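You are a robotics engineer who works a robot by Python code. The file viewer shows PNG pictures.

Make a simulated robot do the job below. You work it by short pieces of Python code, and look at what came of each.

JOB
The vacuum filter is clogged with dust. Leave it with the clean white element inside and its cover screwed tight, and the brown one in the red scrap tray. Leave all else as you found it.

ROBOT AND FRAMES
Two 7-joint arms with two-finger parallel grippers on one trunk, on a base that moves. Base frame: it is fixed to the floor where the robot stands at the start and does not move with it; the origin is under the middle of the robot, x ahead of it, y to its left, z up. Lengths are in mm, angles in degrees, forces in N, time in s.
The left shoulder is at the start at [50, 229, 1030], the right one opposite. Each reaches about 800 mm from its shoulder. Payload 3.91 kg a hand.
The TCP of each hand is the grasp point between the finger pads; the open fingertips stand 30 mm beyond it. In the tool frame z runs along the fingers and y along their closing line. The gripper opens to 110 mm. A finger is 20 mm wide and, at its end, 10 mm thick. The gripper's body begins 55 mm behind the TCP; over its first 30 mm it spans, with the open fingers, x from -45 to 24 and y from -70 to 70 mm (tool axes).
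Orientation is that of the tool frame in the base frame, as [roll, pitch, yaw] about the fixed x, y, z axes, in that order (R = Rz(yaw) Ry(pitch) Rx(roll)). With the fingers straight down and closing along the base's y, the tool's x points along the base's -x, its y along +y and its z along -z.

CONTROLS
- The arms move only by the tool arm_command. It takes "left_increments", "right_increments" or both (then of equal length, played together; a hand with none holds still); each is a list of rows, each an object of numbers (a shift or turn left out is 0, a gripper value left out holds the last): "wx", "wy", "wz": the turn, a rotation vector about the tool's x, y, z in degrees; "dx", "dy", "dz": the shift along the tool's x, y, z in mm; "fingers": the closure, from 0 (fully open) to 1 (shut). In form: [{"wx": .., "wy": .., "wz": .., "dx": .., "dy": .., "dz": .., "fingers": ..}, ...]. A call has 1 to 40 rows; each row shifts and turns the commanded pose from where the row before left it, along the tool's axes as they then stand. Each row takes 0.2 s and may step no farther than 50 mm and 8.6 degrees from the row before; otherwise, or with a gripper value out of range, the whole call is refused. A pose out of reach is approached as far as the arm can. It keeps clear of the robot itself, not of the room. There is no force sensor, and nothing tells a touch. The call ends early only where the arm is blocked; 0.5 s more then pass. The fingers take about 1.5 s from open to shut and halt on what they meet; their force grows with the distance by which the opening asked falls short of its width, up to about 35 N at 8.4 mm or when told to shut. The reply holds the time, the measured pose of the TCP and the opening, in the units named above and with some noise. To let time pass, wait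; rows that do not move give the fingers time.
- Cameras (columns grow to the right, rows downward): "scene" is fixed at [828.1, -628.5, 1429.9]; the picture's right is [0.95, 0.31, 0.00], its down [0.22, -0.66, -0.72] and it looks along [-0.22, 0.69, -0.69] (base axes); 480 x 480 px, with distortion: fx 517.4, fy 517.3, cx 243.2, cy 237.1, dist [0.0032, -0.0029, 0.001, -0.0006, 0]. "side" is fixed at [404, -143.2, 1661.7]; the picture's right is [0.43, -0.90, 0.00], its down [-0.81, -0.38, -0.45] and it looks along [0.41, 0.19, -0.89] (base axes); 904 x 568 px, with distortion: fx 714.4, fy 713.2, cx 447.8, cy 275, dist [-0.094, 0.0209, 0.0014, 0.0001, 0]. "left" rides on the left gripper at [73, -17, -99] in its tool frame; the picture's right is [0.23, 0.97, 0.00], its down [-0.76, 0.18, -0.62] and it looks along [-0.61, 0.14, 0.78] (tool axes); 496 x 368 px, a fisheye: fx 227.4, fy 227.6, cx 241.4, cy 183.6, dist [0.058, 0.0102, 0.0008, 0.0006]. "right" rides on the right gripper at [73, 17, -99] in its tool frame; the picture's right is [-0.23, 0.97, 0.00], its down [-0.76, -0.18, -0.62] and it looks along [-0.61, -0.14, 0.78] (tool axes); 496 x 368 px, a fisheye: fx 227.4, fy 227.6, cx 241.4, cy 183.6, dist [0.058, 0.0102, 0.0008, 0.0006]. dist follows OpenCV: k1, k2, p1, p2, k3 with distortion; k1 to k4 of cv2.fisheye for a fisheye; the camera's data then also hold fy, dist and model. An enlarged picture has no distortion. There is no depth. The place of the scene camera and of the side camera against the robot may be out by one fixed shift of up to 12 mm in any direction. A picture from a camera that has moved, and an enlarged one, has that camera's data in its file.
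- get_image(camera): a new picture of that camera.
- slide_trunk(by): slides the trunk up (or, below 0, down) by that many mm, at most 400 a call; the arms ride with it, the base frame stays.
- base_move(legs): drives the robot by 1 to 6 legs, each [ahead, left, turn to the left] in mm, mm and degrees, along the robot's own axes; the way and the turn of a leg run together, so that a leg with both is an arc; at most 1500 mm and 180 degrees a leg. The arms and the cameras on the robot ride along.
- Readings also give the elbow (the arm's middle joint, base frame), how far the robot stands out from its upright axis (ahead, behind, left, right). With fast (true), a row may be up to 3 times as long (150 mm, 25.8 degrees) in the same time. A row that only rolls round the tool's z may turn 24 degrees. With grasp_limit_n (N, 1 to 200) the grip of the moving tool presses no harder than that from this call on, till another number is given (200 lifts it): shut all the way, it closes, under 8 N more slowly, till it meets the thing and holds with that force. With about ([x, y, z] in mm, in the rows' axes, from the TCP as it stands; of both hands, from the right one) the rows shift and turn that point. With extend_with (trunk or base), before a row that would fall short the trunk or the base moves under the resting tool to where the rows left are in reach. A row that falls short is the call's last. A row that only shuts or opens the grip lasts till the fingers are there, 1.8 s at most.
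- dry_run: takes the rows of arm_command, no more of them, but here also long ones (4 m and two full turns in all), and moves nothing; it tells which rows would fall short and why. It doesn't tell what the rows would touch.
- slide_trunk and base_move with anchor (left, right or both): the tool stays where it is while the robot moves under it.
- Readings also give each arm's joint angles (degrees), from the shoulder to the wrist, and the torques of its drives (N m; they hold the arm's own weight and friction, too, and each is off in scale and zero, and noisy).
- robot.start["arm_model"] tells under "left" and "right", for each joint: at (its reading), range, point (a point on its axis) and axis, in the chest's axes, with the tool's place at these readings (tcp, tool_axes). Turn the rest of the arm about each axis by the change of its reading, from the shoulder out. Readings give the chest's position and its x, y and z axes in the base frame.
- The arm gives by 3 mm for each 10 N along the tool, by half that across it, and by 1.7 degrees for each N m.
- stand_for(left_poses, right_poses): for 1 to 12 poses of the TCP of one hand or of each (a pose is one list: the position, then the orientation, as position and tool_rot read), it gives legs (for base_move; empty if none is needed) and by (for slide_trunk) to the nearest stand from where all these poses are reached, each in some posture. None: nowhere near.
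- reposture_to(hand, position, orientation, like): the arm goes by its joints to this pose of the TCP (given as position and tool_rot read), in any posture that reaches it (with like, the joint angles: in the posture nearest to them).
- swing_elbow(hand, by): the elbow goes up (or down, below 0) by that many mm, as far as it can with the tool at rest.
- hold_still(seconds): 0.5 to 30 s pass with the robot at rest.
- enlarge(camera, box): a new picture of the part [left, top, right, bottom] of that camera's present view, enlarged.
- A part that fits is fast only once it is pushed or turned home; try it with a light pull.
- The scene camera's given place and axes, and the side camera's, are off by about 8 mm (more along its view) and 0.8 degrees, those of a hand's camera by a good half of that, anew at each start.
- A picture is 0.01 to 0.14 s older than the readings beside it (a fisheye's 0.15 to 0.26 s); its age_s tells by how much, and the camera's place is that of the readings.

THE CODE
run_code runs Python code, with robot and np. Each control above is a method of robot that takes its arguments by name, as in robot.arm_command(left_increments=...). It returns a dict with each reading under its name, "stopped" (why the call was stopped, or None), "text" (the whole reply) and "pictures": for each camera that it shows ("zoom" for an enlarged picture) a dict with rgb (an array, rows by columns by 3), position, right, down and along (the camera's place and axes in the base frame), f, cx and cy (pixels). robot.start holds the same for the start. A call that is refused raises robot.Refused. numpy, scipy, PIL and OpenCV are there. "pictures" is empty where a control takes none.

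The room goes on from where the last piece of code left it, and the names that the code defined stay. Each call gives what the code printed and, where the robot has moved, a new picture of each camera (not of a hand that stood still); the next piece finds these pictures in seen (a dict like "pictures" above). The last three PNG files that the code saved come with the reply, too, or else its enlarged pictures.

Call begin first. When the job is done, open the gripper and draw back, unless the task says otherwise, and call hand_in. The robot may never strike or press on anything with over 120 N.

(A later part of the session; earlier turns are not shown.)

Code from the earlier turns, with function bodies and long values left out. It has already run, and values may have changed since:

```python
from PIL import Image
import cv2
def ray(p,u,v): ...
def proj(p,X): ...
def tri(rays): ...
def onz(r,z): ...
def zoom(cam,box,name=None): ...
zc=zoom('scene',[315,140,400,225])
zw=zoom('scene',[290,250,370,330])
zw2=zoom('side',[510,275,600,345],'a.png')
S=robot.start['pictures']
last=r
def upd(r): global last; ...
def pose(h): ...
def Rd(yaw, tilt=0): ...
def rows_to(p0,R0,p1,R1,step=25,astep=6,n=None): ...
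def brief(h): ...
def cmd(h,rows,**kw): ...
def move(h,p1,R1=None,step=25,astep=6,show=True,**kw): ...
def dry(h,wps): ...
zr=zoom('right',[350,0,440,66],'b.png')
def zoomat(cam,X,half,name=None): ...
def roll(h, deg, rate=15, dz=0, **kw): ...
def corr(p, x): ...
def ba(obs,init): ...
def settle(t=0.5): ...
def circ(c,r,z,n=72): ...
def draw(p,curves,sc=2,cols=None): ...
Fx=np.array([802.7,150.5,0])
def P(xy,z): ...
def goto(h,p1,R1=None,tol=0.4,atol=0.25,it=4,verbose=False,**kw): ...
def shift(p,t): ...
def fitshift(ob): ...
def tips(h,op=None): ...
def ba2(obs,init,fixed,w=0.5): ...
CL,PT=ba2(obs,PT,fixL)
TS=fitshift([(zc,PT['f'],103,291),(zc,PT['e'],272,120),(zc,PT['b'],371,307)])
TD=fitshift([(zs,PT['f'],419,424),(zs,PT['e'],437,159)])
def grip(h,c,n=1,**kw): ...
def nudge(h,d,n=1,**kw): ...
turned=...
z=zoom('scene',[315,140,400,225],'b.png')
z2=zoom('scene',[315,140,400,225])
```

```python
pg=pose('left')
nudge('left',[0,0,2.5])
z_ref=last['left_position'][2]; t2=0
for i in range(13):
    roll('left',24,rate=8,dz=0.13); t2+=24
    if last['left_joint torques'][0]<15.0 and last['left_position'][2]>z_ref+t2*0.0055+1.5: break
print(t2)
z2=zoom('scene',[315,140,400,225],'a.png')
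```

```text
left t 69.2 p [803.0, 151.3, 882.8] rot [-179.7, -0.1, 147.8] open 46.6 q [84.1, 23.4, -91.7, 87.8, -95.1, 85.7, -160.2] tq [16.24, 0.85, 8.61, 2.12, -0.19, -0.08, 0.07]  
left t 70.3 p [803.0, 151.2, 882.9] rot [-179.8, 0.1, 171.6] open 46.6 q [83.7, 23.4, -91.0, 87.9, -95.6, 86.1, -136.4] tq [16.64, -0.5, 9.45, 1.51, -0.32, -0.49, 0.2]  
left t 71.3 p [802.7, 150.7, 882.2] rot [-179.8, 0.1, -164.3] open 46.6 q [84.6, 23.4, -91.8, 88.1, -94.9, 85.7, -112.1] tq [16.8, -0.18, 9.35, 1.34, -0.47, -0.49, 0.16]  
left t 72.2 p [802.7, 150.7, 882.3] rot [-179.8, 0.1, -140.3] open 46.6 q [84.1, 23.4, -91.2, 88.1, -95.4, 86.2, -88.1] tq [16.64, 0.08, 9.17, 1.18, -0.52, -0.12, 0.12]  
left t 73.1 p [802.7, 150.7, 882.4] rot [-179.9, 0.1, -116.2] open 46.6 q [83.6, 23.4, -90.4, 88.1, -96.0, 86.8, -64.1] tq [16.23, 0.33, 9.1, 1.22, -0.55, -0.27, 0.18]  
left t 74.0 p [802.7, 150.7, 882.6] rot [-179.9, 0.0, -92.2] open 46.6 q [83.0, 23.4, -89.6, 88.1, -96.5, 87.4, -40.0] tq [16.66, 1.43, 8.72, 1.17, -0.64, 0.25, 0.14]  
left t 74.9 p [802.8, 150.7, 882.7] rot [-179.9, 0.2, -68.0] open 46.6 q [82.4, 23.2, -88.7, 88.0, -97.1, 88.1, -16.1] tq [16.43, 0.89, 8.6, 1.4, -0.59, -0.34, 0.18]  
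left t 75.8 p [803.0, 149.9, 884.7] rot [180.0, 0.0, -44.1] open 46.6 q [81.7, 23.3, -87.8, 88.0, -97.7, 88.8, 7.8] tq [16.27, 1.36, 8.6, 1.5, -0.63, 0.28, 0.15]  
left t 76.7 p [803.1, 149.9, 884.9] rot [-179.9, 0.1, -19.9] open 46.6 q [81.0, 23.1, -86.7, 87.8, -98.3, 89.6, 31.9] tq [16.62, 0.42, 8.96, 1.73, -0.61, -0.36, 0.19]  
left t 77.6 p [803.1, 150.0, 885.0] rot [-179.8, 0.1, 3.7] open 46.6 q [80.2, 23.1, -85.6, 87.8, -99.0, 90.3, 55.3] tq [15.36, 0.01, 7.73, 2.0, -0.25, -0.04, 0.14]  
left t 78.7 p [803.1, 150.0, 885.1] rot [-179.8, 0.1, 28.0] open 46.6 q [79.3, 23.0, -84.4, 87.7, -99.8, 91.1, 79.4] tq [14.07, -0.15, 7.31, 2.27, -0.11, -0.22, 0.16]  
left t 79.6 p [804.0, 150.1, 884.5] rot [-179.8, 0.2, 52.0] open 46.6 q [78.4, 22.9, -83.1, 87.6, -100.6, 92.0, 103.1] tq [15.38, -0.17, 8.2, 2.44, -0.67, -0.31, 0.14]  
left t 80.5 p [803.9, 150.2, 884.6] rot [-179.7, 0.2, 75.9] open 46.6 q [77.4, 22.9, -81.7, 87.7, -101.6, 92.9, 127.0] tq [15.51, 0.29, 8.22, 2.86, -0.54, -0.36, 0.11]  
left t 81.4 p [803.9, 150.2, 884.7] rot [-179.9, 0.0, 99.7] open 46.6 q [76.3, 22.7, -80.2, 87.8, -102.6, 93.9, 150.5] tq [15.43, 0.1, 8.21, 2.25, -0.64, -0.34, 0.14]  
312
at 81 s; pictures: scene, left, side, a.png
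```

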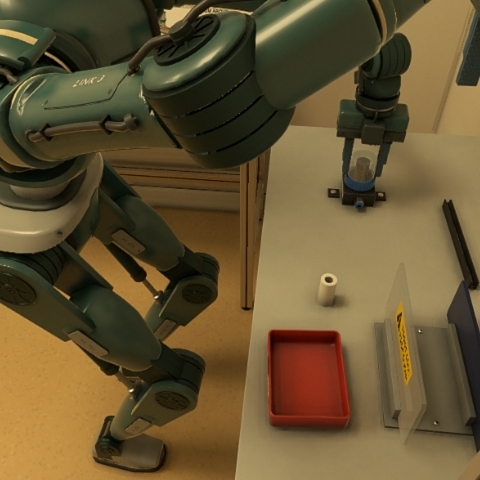

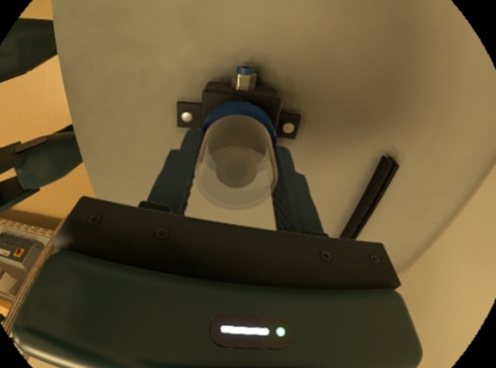

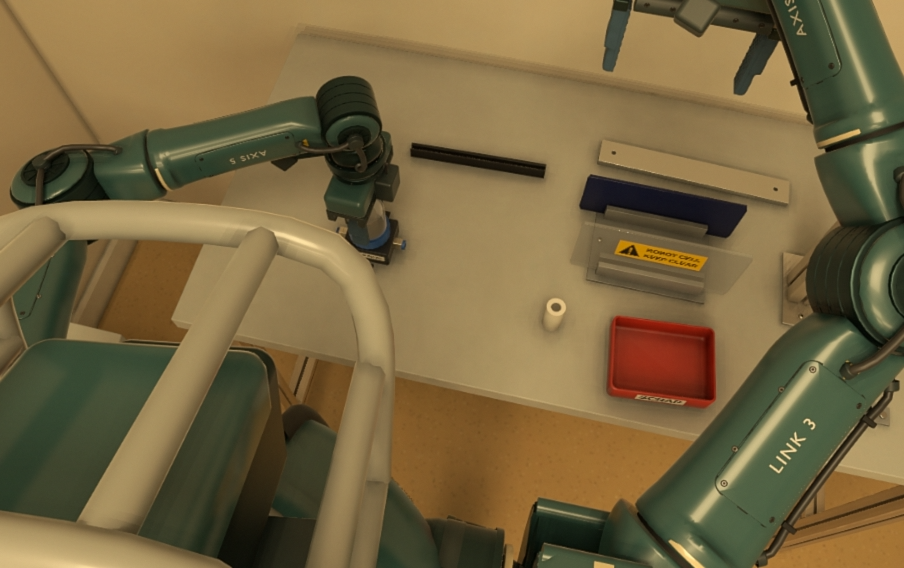

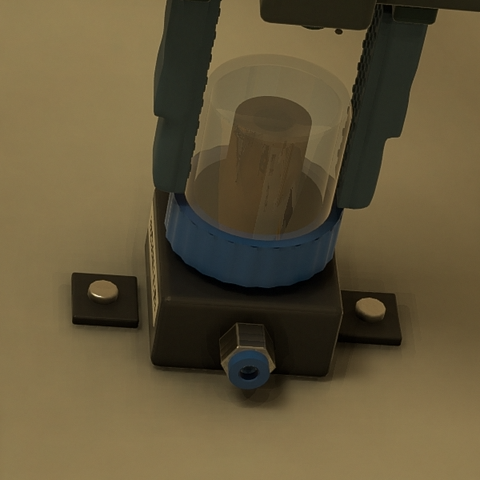

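```python
nudge('left',[0,0,3],n=2); settle(); brief('left')
z3=zoom('scene',[315,140,400,225])
Image.fromarray(np.hstack([zc['rgb'],z2['rgb'],z3['rgb']])).save('a.png')
```

```text
left t 82.0 p [803.9, 150.2, 884.7] rot [-179.9, 0.0, 99.7] open 46.6 q [76.3, 22.8, -80.1, 87.8, -102.6, 93.9, 150.6] tq [19.2, 0.41, 9.78, 2.96, -0.4, 0.01, 0.15]  
left t 82.5 p [803.9, 150.2, 884.7] rot [-179.9, 0.0, 99.7] open 46.6 q [76.3, 22.8, -80.1, 87.9, -102.6, 93.9, 150.6] tq [17.88, 0.44, 9.65, 2.56, -0.57, -0.16, 0.1]
at 83 s; pictures: scene, side, a.png
```

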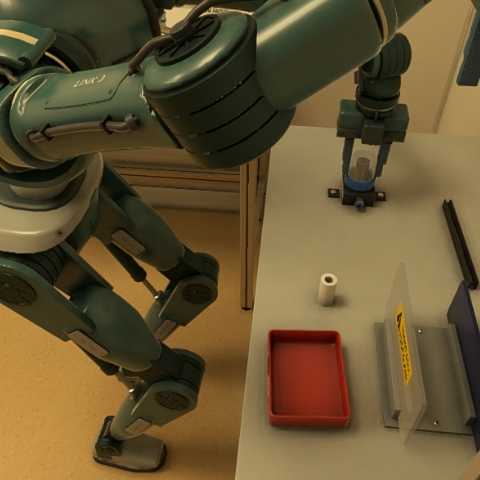

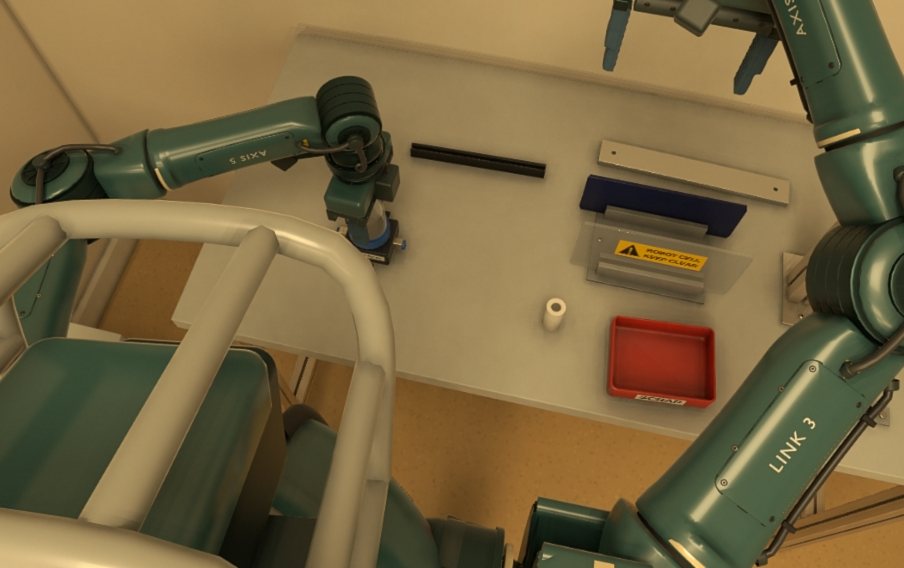

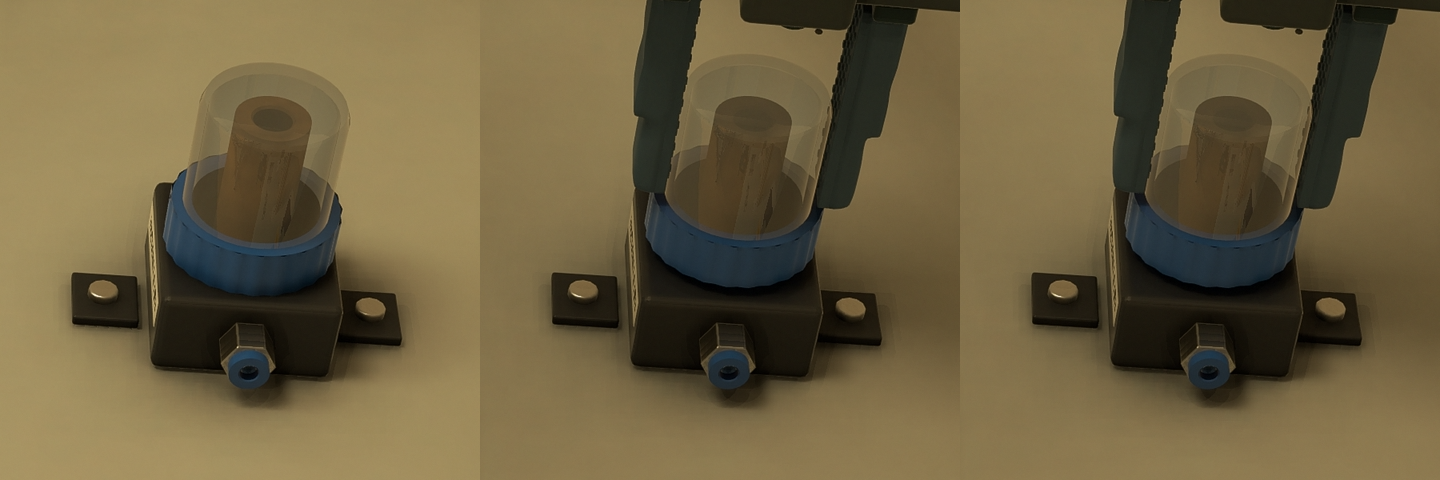

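```python
nudge('left',[0,0,-4],n=2)
grip('left',0.36)
roll('left',-312,rate=20); settle()
goto('left',P(Fx,885),Rd(-32),tol=1.0,atol=0.4,it=2)
grip('left',1.0); settle(); brief('left')
pg=pose('left')
nudge('left',[0,0,3.5])
z_ref=last['left_position'][2]; t3=0
for i in range(13):
    roll('left',24,rate=8,dz=0.15); t3+=24
    if last['left_joint torques'][0]<15.3 and last['left_position'][2]>z_ref+t3*0.006+1.5: break
print(t3)
z2=zoom('scene',[315,140,400,225],'a.png')
```

```text
left t 83.3 p [803.9, 150.2, 884.7] rot [-179.9, 0.0, 99.7] open 46.6 q [76.3, 22.8, -80.1, 87.8, -102.6, 93.9, 150.6] tq [14.52, 0.01, 7.45, 2.52, -0.21, -0.3, 0.19]  
left t 84.1 p [804.0, 150.2, 884.8] rot [180.0, 0.0, 99.7] open 70.6 q [76.3, 22.8, -80.1, 87.8, -102.6, 93.9, 150.6] tq [14.0, -0.05, 6.85, 3.17, -0.01, -0.17, 0.12]  
left t 87.8 p [804.1, 150.6, 884.2] rot [-179.7, 0.1, 147.6] open 70.6 q [84.8, 23.5, -92.1, 87.9, -94.4, 85.5, -160.5] tq [14.66, 0.42, 7.15, 2.34, -0.03, -0.15, 0.11]  
left t 90.5 p [803.1, 149.9, 886.7] rot [179.7, 0.0, 148.3] open 70.6 q [85.2, 23.2, -92.2, 88.2, -94.6, 85.9, -159.3] tq [13.83, -0.35, 6.94, 1.9, 0.01, -0.09, 0.09]  
left t 91.6 p [803.2, 150.2, 885.0] rot [179.7, 0.0, 147.9] open 45.9 q [85.2, 23.3, -92.1, 88.2, -94.6, 85.9, -159.8] tq [13.52, 0.05, 6.79, 3.59, 0.49, -0.18, 0.2]  
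left t 92.1 p [803.2, 150.2, 885.0] rot [179.7, 0.1, 147.9] open 45.9 q [85.2, 23.3, -92.1, 88.2, -94.6, 85.9, -159.8] tq [13.72, -0.62, 6.92, 2.4, 0.57, 0.14, 0.12]  
left t 92.5 p [803.2, 150.2, 885.0] rot [179.7, 0.0, 147.9] open 45.9 q [85.2, 23.3, -92.1, 88.3, -94.6, 85.9, -159.7] tq [15.91, -0.69, 8.78, 3.39, 0.67, -0.03, 0.23]  
left t 93.6 p [803.3, 150.2, 885.1] rot [179.6, 0.0, 172.1] open 45.9 q [84.8, 23.3, -91.5, 88.2, -94.9, 86.5, -135.5] tq [16.6, -0.27, 9.35, 2.98, 0.55, 0.33, 0.14]  
left t 94.5 p [803.3, 150.3, 885.3] rot [179.8, 0.0, -164.1] open 45.9 q [84.3, 23.3, -90.8, 88.1, -95.3, 87.0, -112.0] tq [17.55, 0.7, 9.76, 2.49, 0.1, 0.01, 0.11]  
left t 95.4 p [803.3, 150.3, 885.4] rot [179.7, -0.1, -140.1] open 45.9 q [84.6, 23.2, -91.4, 87.9, -94.8, 86.6, -87.9] tq [17.74, -0.01, 9.77, 1.93, -0.22, -0.08, 0.15]  
left t 96.3 p [803.6, 151.1, 886.8] rot [179.6, -0.1, -116.3] open 45.9 q [84.1, 23.2, -90.6, 87.8, -95.2, 87.1, -64.3] tq [17.56, 0.6, 9.72, 1.98, -0.25, -0.16, 0.16]  
left t 97.2 p [803.5, 151.1, 886.9] rot [179.8, -0.1, -92.0] open 45.9 q [83.6, 23.3, -89.9, 87.9, -95.6, 87.5, -40.1] tq [18.27, -0.08, 10.47, 1.92, -0.25, -0.09, 0.17]  
left t 98.1 p [803.4, 151.1, 887.0] rot [179.8, -0.1, -68.2] open 45.9 q [83.0, 23.5, -89.0, 88.2, -96.2, 88.0, -16.2] tq [17.69, -0.12, 10.3, 3.52, -0.03, -0.02, 0.14]  
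left t 99.0 p [803.4, 151.1, 887.2] rot [179.7, 0.0, -44.0] open 45.9 q [82.3, 23.4, -88.1, 88.0, -96.7, 88.5, 7.8] tq [17.43, -0.5, 9.93, 2.31, -0.09, -0.06, 0.19]  
left t 99.9 p [803.3, 151.1, 887.3] rot [179.8, -0.1, -20.2] open 45.9 q [81.7, 23.5, -87.2, 88.3, -97.4, 89.0, 31.7] tq [16.61, -0.31, 9.52, 2.9, 0.24, 0.24, 0.16]  
left t 100.8 p [802.1, 151.3, 887.4] rot [179.8, 0.0, 4.0] open 45.9 q [81.0, 23.4, -86.2, 88.2, -98.2, 89.7, 55.8] tq [17.54, -0.26, 9.56, 2.9, -0.12, -0.22, 0.09]  
left t 101.8 p [802.1, 151.2, 887.6] rot [179.8, 0.0, 27.8] open 45.9 q [80.2, 23.4, -85.2, 88.3, -99.0, 90.4, 79.5] tq [17.44, 0.16, 9.73, 2.41, -0.31, -0.29, 0.18]  
left t 102.7 p [802.1, 151.2, 887.7] rot [179.8, 0.0, 52.2] open 45.9 q [79.4, 23.4, -84.0, 88.5, -99.9, 91.2, 103.8] tq [16.39, -0.96, 9.55, 3.45, 0.1, 0.19, 0.2]  
left t 103.6 p [802.2, 151.1, 887.8] rot [179.8, 0.1, 75.8] open 45.9 q [78.5, 23.2, -82.8, 88.4, -100.8, 92.2, 127.3] tq [17.37, -0.7, 9.53, 2.75, -0.18, -0.11, 0.15]  
left t 104.5 p [803.5, 151.0, 888.3] rot [179.8, 0.0, 100.1] open 45.9 q [77.5, 23.0, -81.4, 88.3, -101.8, 93.2, 151.5] tq [17.52, -0.35, 9.85, 3.16, -0.21, -0.31, 0.11]  
312
at 104 s; pictures: scene, left, side, a.png
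```

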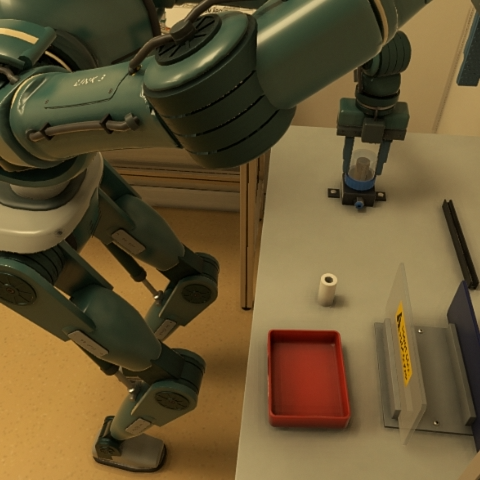

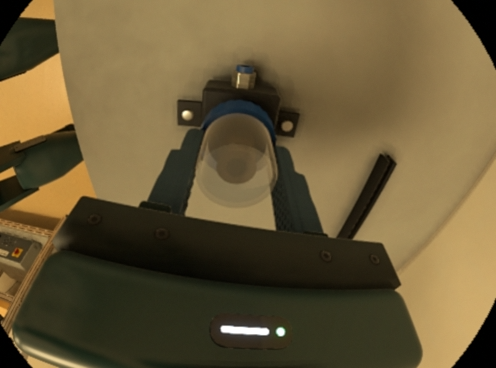

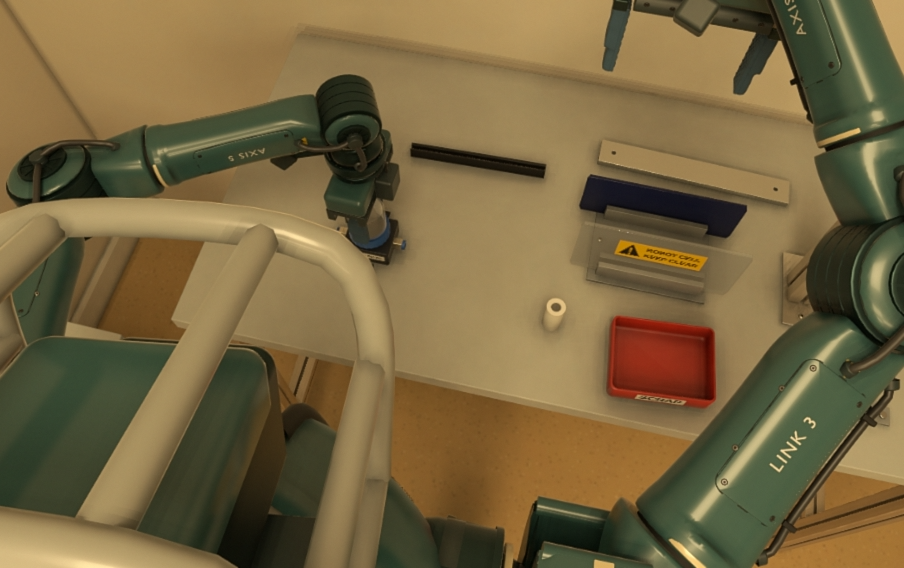

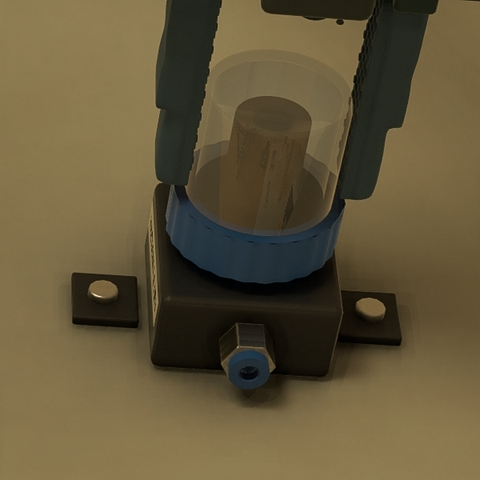

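```python
nudge('left',[0,0,-3.5],n=2)
grip('left',0.36)
roll('left',-312,rate=20); settle()
goto('left',P(Fx,886.5),Rd(-32),tol=1.0,atol=0.4,it=2)
grip('left',1.0); settle(); brief('left')
pg=pose('left'); zg=zoom('left',[170,90,310,200])
nudge('left',[0,0,3.5])
z_ref=last['left_position'][2]; t4=0
for i in range(13):
    roll('left',24,rate=8,dz=0.14); t4+=24
    if last['left_joint torques'][0]<15.3 and last['left_position'][2]>z_ref+t4*0.006+1.5: break
print(t4)
z2=zoom('scene',[315,140,400,225],'a.png')
```

```text
left t 105.0 p [803.5, 151.0, 888.2] rot [179.8, 0.0, 100.1] open 45.9 q [77.5, 22.9, -81.4, 88.2, -101.8, 93.2, 151.4] tq [14.21, -1.41, 7.6, 2.68, -0.31, -0.65, 0.04]  
left t 105.8 p [802.1, 150.5, 886.1] rot [179.8, 0.0, 100.1] open 70.1 q [77.4, 22.9, -81.4, 88.2, -101.9, 93.0, 151.4] tq [13.63, 0.54, 6.61, 3.15, 0.0, -0.11, 0.06]  
left t 109.5 p [801.1, 150.3, 887.7] rot [179.9, 0.1, 147.8] open 70.1 q [85.3, 23.5, -92.4, 88.4, -94.3, 85.6, -159.8] tq [13.5, 0.17, 7.47, 2.61, 0.03, -0.21, 0.06]  
left t 111.9 p [803.3, 150.3, 886.3] rot [179.9, 0.2, 147.9] open 70.1 q [85.3, 23.2, -92.3, 88.0, -94.3, 85.6, -159.8] tq [14.43, -0.7, 6.77, 1.92, 0.07, -0.16, 0.07]  
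left t 113.1 p [803.5, 150.6, 886.3] rot [179.9, 0.2, 147.9] open 45.9 q [85.3, 23.2, -92.3, 88.0, -94.3, 85.6, -159.8] tq [14.02, 0.03, 7.35, 2.05, 0.0, -0.13, 0.1]  
left t 113.6 p [803.5, 150.6, 886.3] rot [179.9, 0.2, 147.9] open 45.9 q [85.3, 23.2, -92.3, 88.0, -94.3, 85.6, -159.8] tq [14.18, -0.12, 7.22, 2.12, -0.02, -0.15, 0.13]  
left t 114.0 p [803.5, 150.6, 886.3] rot [179.9, 0.2, 147.9] open 45.9 q [85.3, 23.3, -92.3, 88.1, -94.3, 85.7, -159.7] tq [16.97, 0.76, 8.87, 2.37, 0.08, 0.13, 0.15]  
left t 115.0 p [803.7, 150.9, 886.4] rot [179.9, 0.2, 171.8] open 45.9 q [84.9, 23.3, -91.7, 88.0, -94.7, 86.1, -136.0] tq [17.09, 0.3, 9.87, 1.69, -0.17, -0.12, 0.17]  
left t 115.9 p [803.8, 150.9, 887.2] rot [180.0, 0.0, -164.0] open 45.9 q [84.4, 23.2, -91.0, 87.9, -95.2, 86.7, -111.8] tq [17.34, -1.68, 10.4, 2.02, -0.06, -0.5, 0.19]  
left t 116.9 p [803.7, 151.2, 887.3] rot [179.9, 0.0, -140.0] open 45.9 q [84.3, 23.2, -91.2, 87.8, -95.3, 86.5, -88.0] tq [17.15, -0.7, 9.58, 2.27, -0.04, -0.65, 0.19]  
left t 117.8 p [803.5, 151.4, 887.4] rot [180.0, 0.1, -116.1] open 45.9 q [83.8, 23.2, -90.5, 87.8, -95.7, 87.0, -64.1] tq [18.02, -0.58, 10.46, 1.4, -0.4, -0.6, 0.13]  
left t 118.8 p [803.2, 150.7, 887.4] rot [179.9, 0.2, -92.2] open 45.9 q [83.2, 23.3, -89.7, 88.0, -96.2, 87.6, -40.2] tq [17.8, -1.52, 10.46, 2.09, -0.34, -0.68, 0.2]  
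left t 119.9 p [804.5, 149.5, 891.3] rot [-179.6, 0.2, -67.8] open 45.9 q [82.8, 23.2, -88.7, 88.2, -97.0, 88.3, -15.7] tq [14.66, -0.43, 7.22, 2.57, -0.14, -0.7, 0.17]  
144
at 120 s; pictures: scene, left, side, a.png
```

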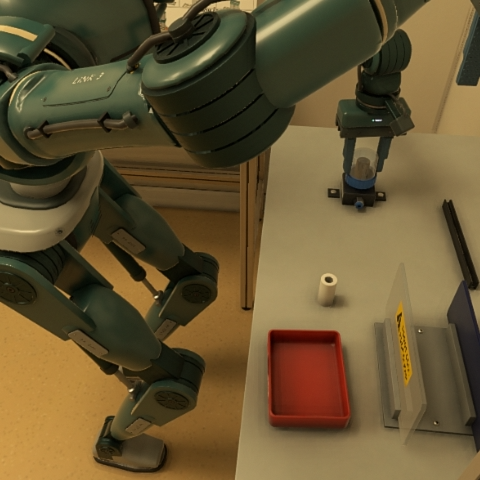

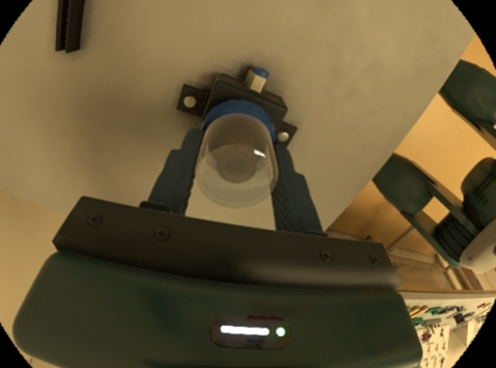

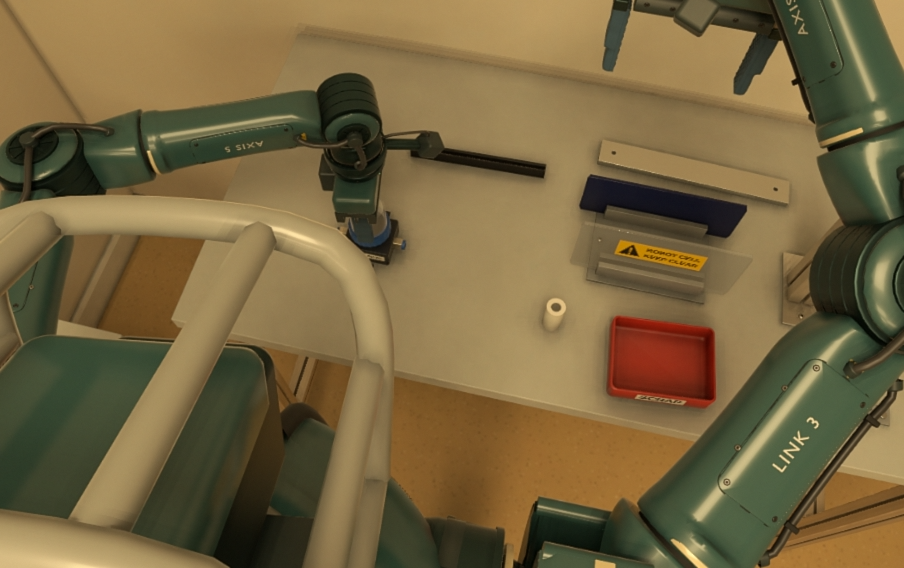

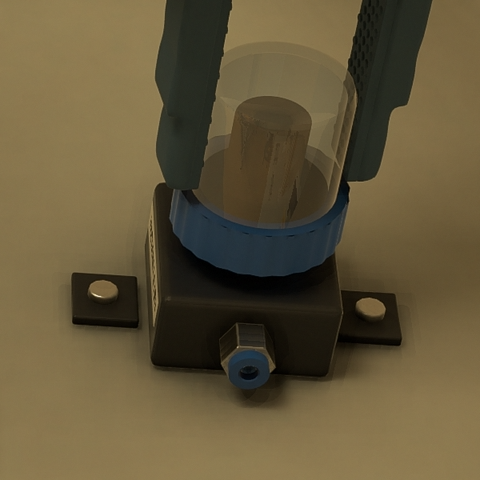

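```python
zrel=zoom('left',[170,90,310,200])
nudge('left',[-0.8,0.8,10],n=4)
nudge('left',[0,0,25],n=6)
za=zoom('scene',[315,110,410,225],'a.png')
nudge('left',[0,0,45],n=6)
zb=zoom('scene',[315,140,400,225],'b.png')
```

```text
left t 121.0 p [802.1, 150.8, 900.3] rot [-179.6, 0.1, -68.1] open 45.9 q [83.6, 23.4, -88.2, 88.6, -96.2, 89.2, -15.7] tq [14.13, -0.49, 7.56, 1.92, 0.04, -0.1, 0.1]  
left t 122.6 p [802.5, 149.2, 926.6] rot [-179.6, 0.1, -68.1] open 45.9 q [85.9, 23.4, -86.7, 89.0, -94.2, 91.6, -15.5] tq [14.54, -0.2, 7.01, 1.82, -0.01, -0.1, 0.11]  
left t 124.3 p [803.1, 151.6, 969.9] rot [-179.6, 0.2, -68.1] open 45.9 q [89.8, 23.5, -84.1, 88.8, -90.7, 95.9, -15.6] tq [14.7, -0.53, 7.78, 1.96, 0.06, -0.09, 0.14]
at 124 s; pictures: scene, left, side, a.png, b.png
```

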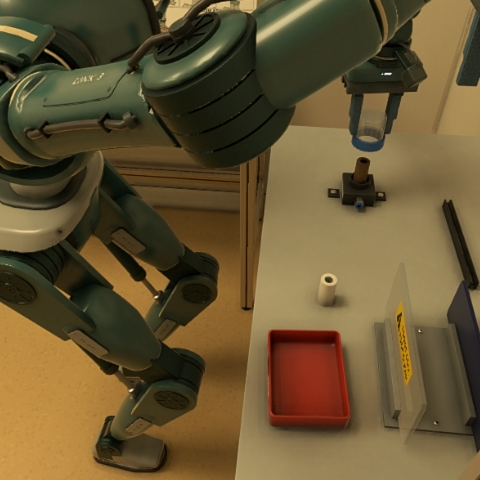

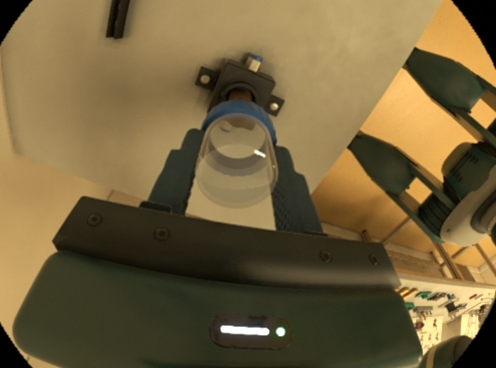

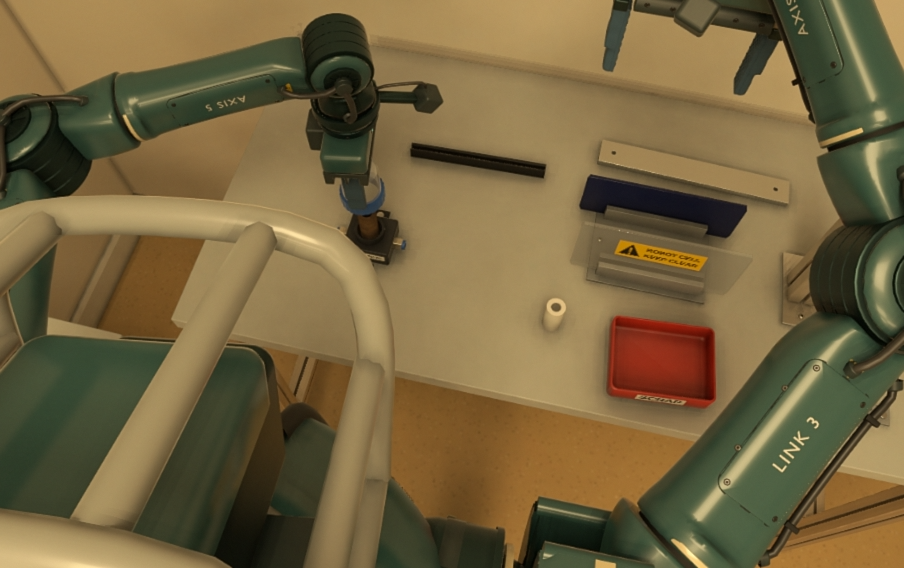

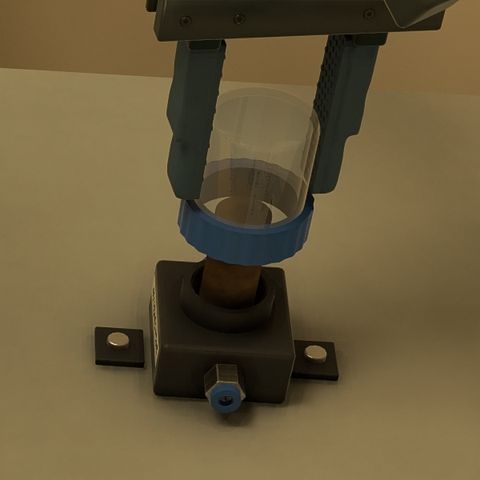

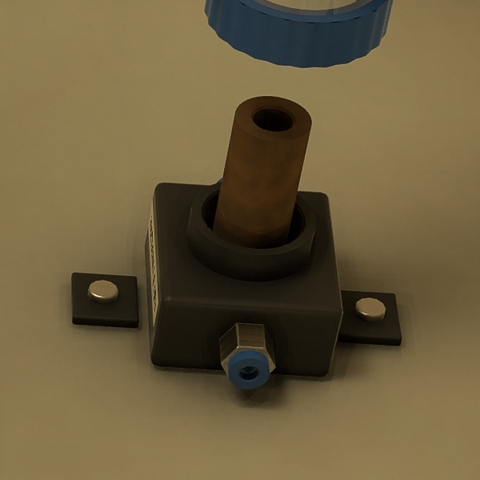

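```python
move('left',[790,355,975],Rd(102.7),step=20)
roll('left',-90)
Wp=tri([ray(shift(zw,TS),233,177),ray(shift(zw2,TD),460,261)]); print(Wp)
move('right',[800,-115,1100],Rd(12.7))
move('right',[798,-115,930],Rd(12.7),step=20); settle()
VR=[]
z=zoomat('right',Wp[0],55,'a.png'); VR.append((z,pose('right')))
z=zoom('right',[100,60,380,230],'b.png'); fr=(z,pose('right'))
```

```text
left t 126.8 p [790.6, 355.4, 974.0] rot [180.0, -0.3, -77.4] open 45.9 q [88.9, 47.6, -82.0, 86.3, -90.8, 96.8, -51.5] tq [13.85, -0.14, 7.22, 2.11, -0.06, -0.08, 0.19]  
left t 128.4 p [790.1, 355.1, 974.5] rot [-179.8, -0.3, -167.3] open 45.9 q [88.5, 47.5, -81.9, 86.3, -91.2, 97.0, -141.4] tq [12.96, 0.44, 7.42, 2.19, 0.05, -0.1, 0.12]  
(array([ 798.52412665, -115.45697519,  846.31709924]), [np.float64(1.0544627276986835), np.float64(1.0544627276986345)])
right t 130.1 p [798.6, -116.2, 1097.8] rot [-180.0, 0.0, -167.2] open 110.1 q [118.5, 44.9, -97.4, 104.0, -67.4, 97.6, -120.6] tq [12.0, -3.1, 4.85, -1.17, 0.15, 0.26, -0.04]  
right t 132.5 p [798.7, -113.3, 931.6] rot [-180.0, -0.1, -167.2] open 110.1 q [103.4, 46.2, -107.7, 111.3, -84.2, 79.3, -116.8] tq [14.49, -0.97, 4.51, 0.49, 0.03, 0.29, -0.16]
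at 133 s; pictures: scene, right, left, side, a.png, b.png
```

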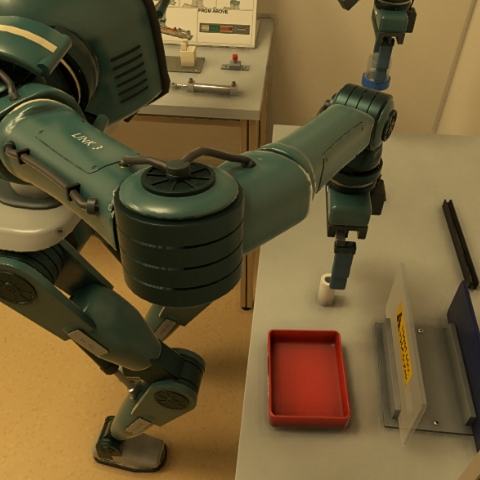

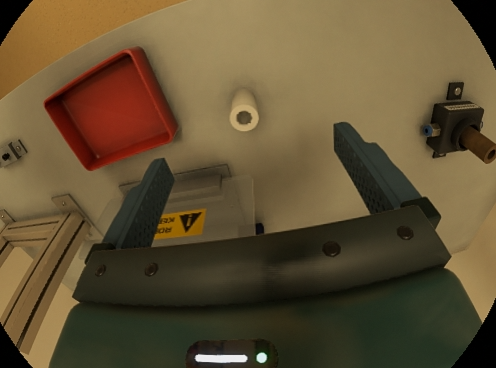

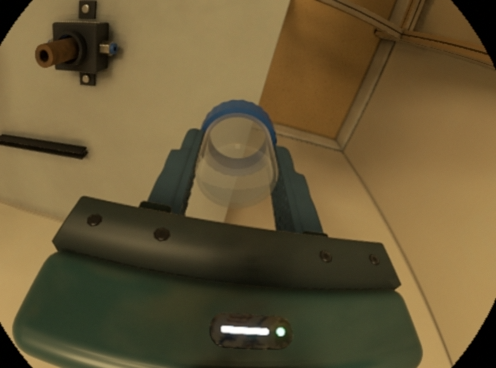

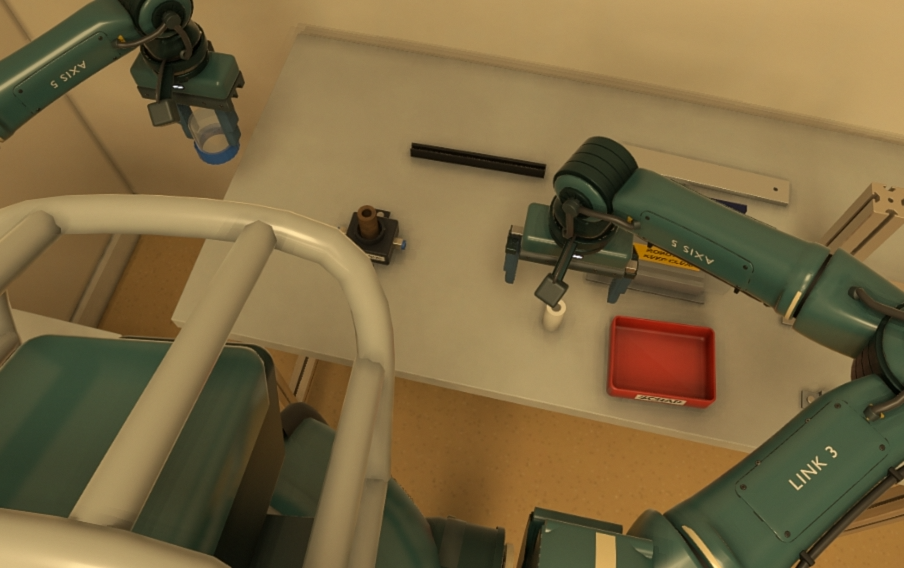

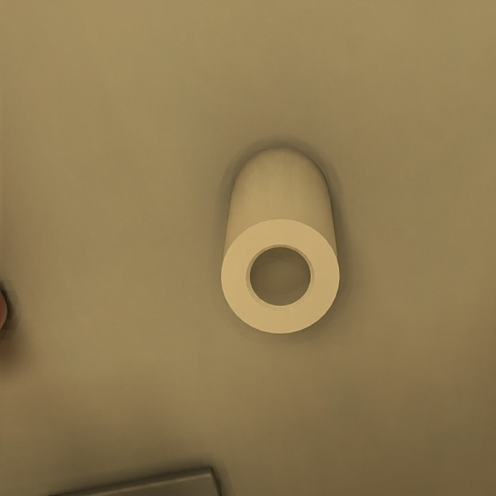

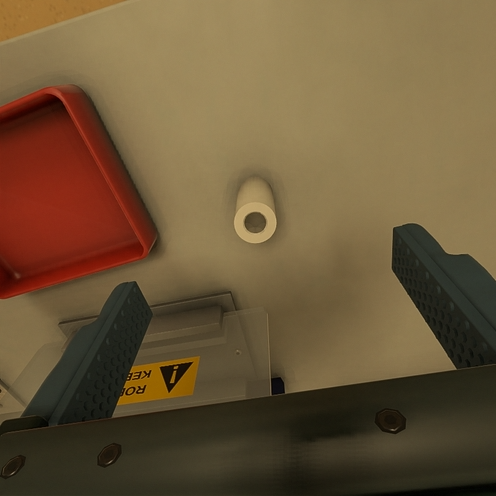

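```python
nn=np.array([np.cos(np.radians(12.4)),np.sin(np.radians(12.4)),0]); mm=np.array([-nn[1],nn[0],0])
for a,b in [((577,222),(402,263)),((751,258),(428,405)),((571,262),(385,318))]:
    X,e=tri([ray(shift(S['side'],TD),*a),ray(shift(S['scene'],TS),*b)]); print(X.round(),np.round(e,1),'n',X@nn,'m',X@mm)
print('white n',Wp[0]@nn)
ims=[]
move('right',[803,30,950],Rd(12.7),step=20); settle()
z=zoomat('right',[803,150,835],65); VR.append((z,pose('right'))); ims.append(z['rgb'])
z=zoomat('right',Wp[0],50); VR.append((z,pose('right'))); ims.append(z['rgb'])
move('right',P(Fx,950),Rd(12.7),step=20); settle()
z=zoomat('right',[803,150,835],65); VR.append((z,pose('right'))); ims.append(z['rgb'])
roll('right',90); settle()
z=zoomat('right',[803,150,835],65); VR.append((z,pose('right'))); ims.append(z['rgb'])
Image.fromarray(np.vstack([np.hstack(ims[:2]),np.hstack(ims[2:])])).save('a.png')
Image.fromarray(cv2.resize(fr[0]['rgb'],None,fx=2,fy=2,interpolation=cv2.INTER_CUBIC)).save('b.png')
```

```text
[893. -99. 897.] [1.6 1.6] n 850.9752620986445 m -288.43478422748893
[ 939. -310.  899.] [0.6 0.6] n 850.7284509851678 m -504.79895177493853
[ 895. -109.  787.] [5.5 5.5] n 850.600708229568 m -298.31177157923634
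white n 755.1036867335769
right t 135.1 p [804.2, 30.7, 950.5] rot [-180.0, -0.1, -167.2] open 110.1 q [102.0, 20.5, -103.0, 92.9, -79.0, 80.9, -109.8] tq [15.61, 0.0, 4.78, -0.55, -0.04, 0.14, -0.07]  
right t 137.3 p [801.5, 148.6, 949.4] rot [-179.8, 0.4, -167.8] open 110.1 q [99.7, -1.8, -101.7, 68.4, -76.8, 82.6, -111.1] tq [16.64, 0.93, 4.29, -0.2, -0.09, 0.2, 0.01]  
right t 139.4 p [805.0, 149.7, 950.0] rot [-179.7, 0.0, -105.8] open 110.1 q [91.7, -1.0, -90.9, 67.8, -88.4, 89.6, -172.7] tq [17.17, -0.56, 4.07, 0.77, 0.15, 0.26, -0.08]
at 140 s; pictures: scene, right, side, a.png, b.png
```

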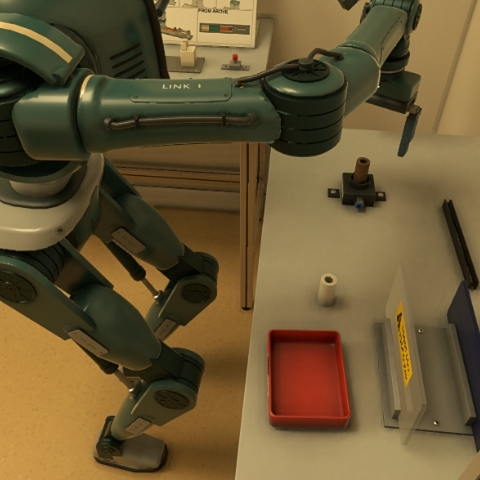

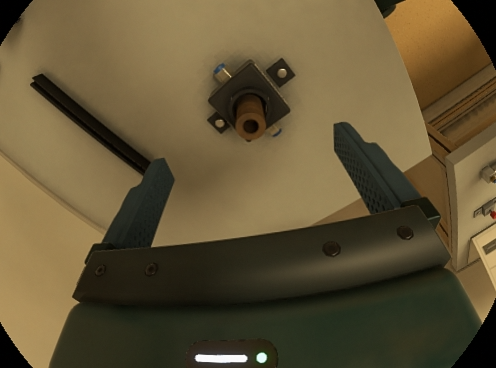

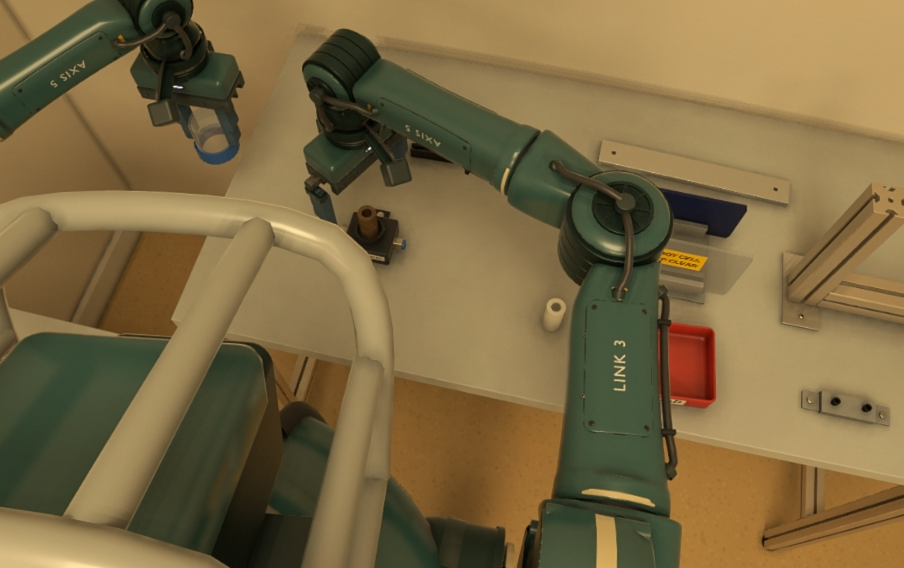

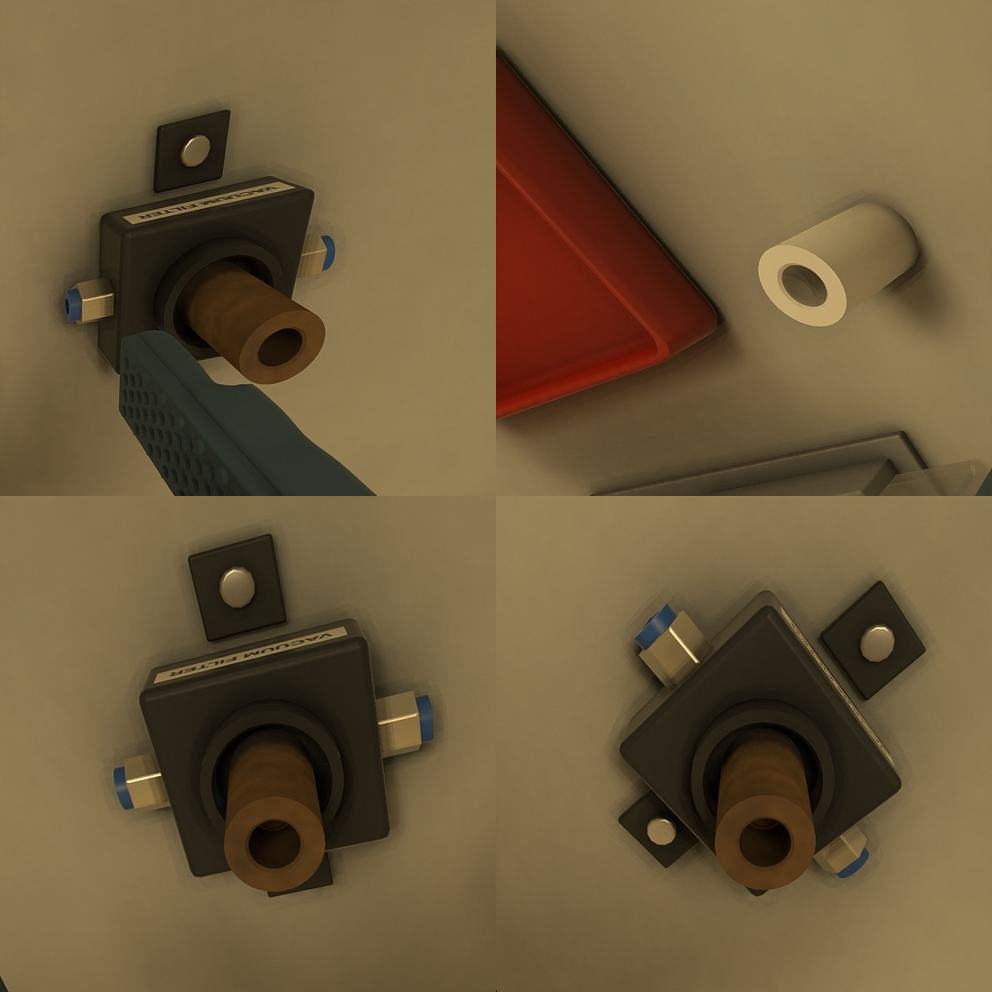

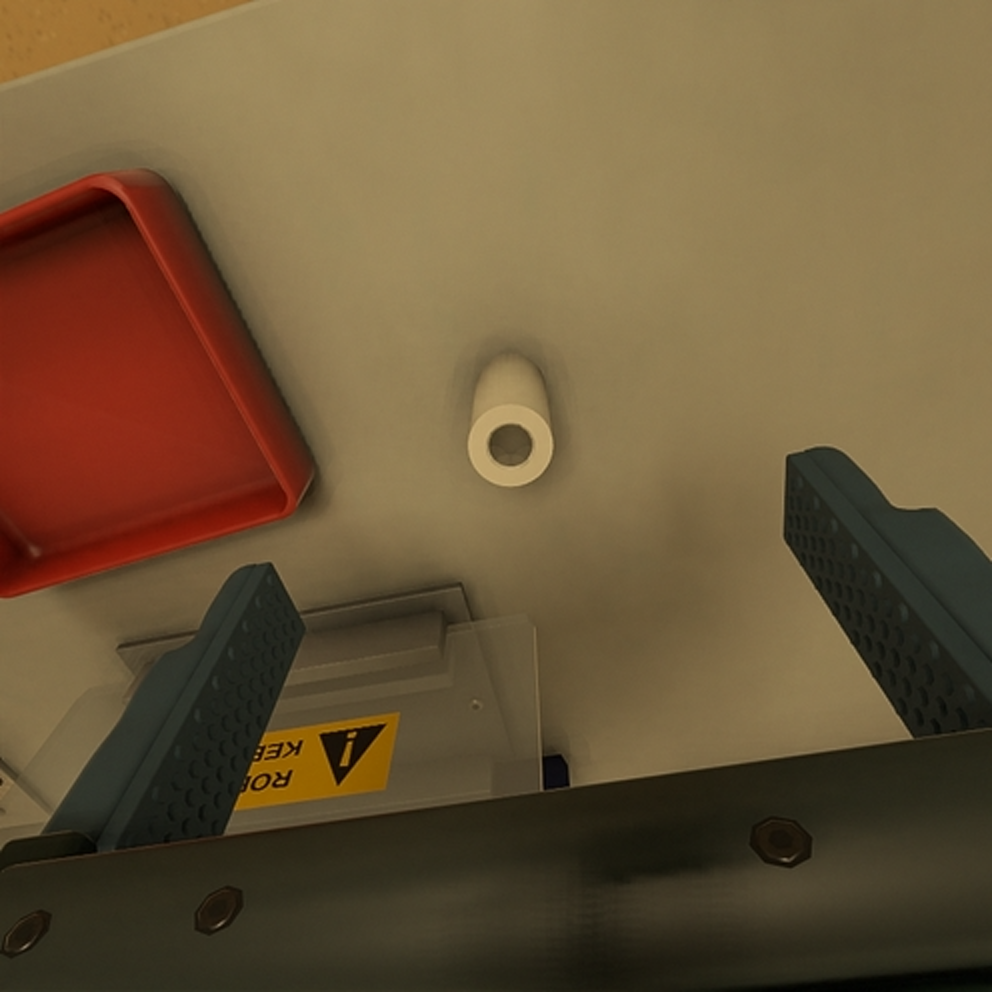

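```python
print(last['text'][:300])
roll('right',-62); 
move('right',P(Fx,950),Rd(12.7)); ims=[]
for i in range(2):
    roll('right',-90); settle()
    z=zoomat('right',[803,150,835],65); VR.append((z,pose('right'))); ims.append(z['rgb'])
Image.fromarray(np.hstack(ims)).save('a.png')
roll('right',180)
```

```text
t: 139.9
left_position: [788.3, 354.8, 973.5]
left_tool_rot: [-179.9, -0.3, -167.2]
left_opening: 45.9
left_joint angles: [90.0, 47.6, -84.1, 86.4, -90.1, 96.0, -141.1]
left_joint torques: [13.56, -0.02, 7.27, 1.55, -0.04, -0.17, 0.11]
left_elbow: [511.5, 464.9, 1134.8]
right_position: [804.9, 149.7
right t 141.4 p [804.6, 149.8, 950.1] rot [-179.9, 0.4, -167.9] open 110.1 q [92.0, -1.1, -91.4, 67.8, -88.0, 89.4, -110.4] tq [17.26, -0.84, 4.02, 0.04, 0.0, 0.25, -0.08]  
right t 142.1 p [804.3, 150.7, 950.4] rot [-179.9, 0.0, -167.5] open 110.1 q [91.9, -1.4, -91.3, 67.4, -87.6, 89.7, -111.0] tq [16.97, -0.71, 3.99, 0.83, -0.06, 0.21, -0.08]  
right t 143.8 p [803.2, 149.4, 950.2] rot [-179.8, -0.2, 102.3] open 110.1 q [92.4, -1.2, -92.1, 67.6, -86.6, 88.9, -20.9] tq [17.7, -0.61, 3.86, 0.4, 0.05, 0.28, -0.1]  
right t 145.8 p [800.9, 148.2, 950.2] rot [-179.8, 0.0, 12.6] open 110.1 q [96.4, -1.2, -96.0, 68.2, -81.8, 86.5, 69.0] tq [15.82, -0.66, 3.9, -0.73, -0.04, 0.11, -0.08]  
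right t 149.2 p [800.8, 149.4, 950.0] rot [179.9, 0.0, -167.1] open 110.1 q [93.2, -1.1, -91.3, 67.9, -86.5, 89.8, -111.2] tq [17.59, -0.21, 4.05, 0.4, 0.08, 0.26, -0.08]
at 149 s; pictures: scene, right, side, a.png
```

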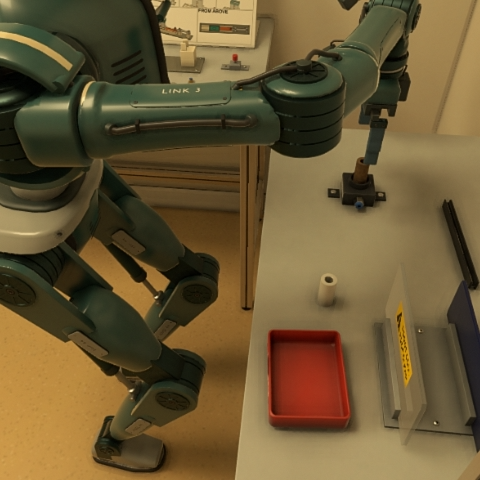

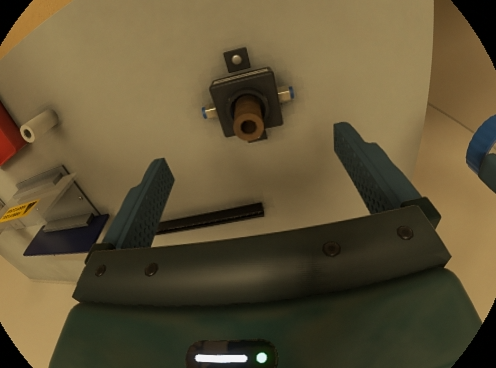

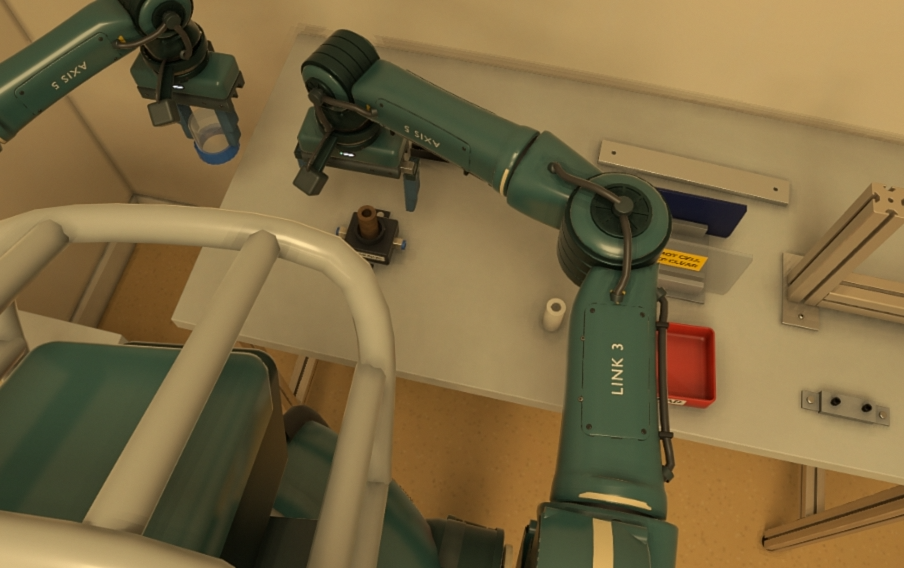

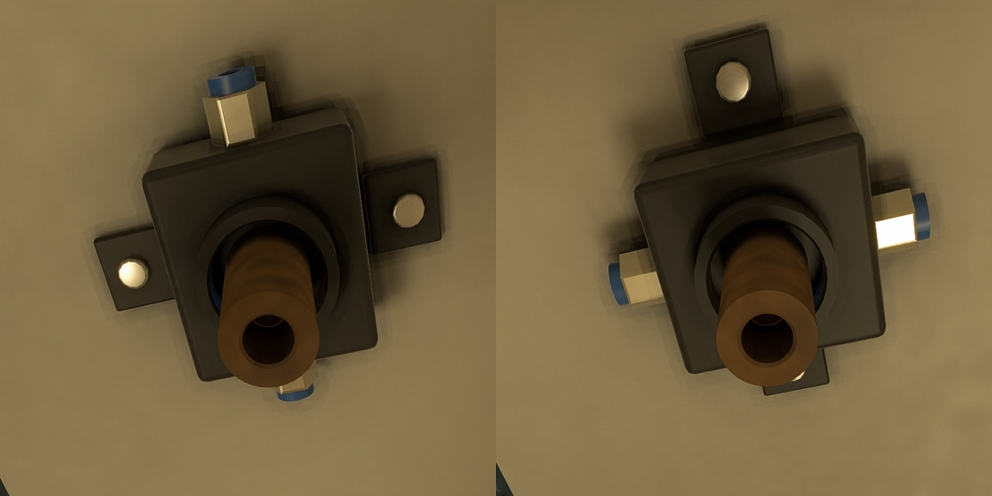

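```python
obsR=[(VR[0][0],'w',280.5,276),(VR[1][0],'f',195,150),(VR[1][0],'e',282,346),(VR[2][0],'w',802.5-496,285),
(VR[3][0],'f',237,587-496),(VR[3][0],'e',275,843-496),(VR[4][0],'f',877-496,643-496),(VR[4][0],'b',661-496,831-496),(VR[4][0],'e',765-496,843-496),
(VR[5][0],'f',133,273),(VR[5][0],'b',408,211),(VR[5][0],'e',268.5,339),(VR[6][0],'b',733-496,81),(VR[6][0],'e',767-496,338),
(zr,'f',189,169),(zr,'b',148,357),(zr,'e',258,256)]
z,(p,R)=fr
fixR=[(z,p+R.apply(t),u/2,v/2) for t,u,v in [([9,-55,30],271,563),([-9,-55,30],305,626),([9,55,30],787,456),([-9,55,30],784,537)]]
CR,PR=ba2(obsR,dict(PT,w=Wp[0]),fixR)
E=PR['e']
cs=[circ(E,12,E[2]),circ(E,6,E[2]),circ(E,20.5,E[2]-39),circ(E,16.5,E[2]-39),circ(E,20.5,E[2]-49)]
W=PR['w']
Image.fromarray(np.hstack([draw(corr(VR[1][0],CR),cs),draw(corr(VR[2][0],CR),[circ(W,12,W[2]),circ(W,12,W[2]-50)])])).save('a.png')
```

```text
cam [-4.7  -3.24  4.83  0.01 -0.18 -0.49] [0.6  0.48 0.61 0.16 0.19 0.09]
f [760.56 141.19 802.7 ] [0.43 0.46 1.33]
b [846.62 160.19 803.27] [0.46 0.47 1.63]
e [803.54 150.73 875.42] [0.37 0.39 0.91]
w [ 797.39 -114.98  847.84] [1.   0.81 1.86]
res [0.1  1.07 0.88 0.1  0.96 0.79 1.59 1.34 1.64 2.08 2.13 2.18 0.66 0.9
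 0.73 1.09 0.76 1.75 2.14 1.12 1.46]
at 149 s; pictures: a.png
```

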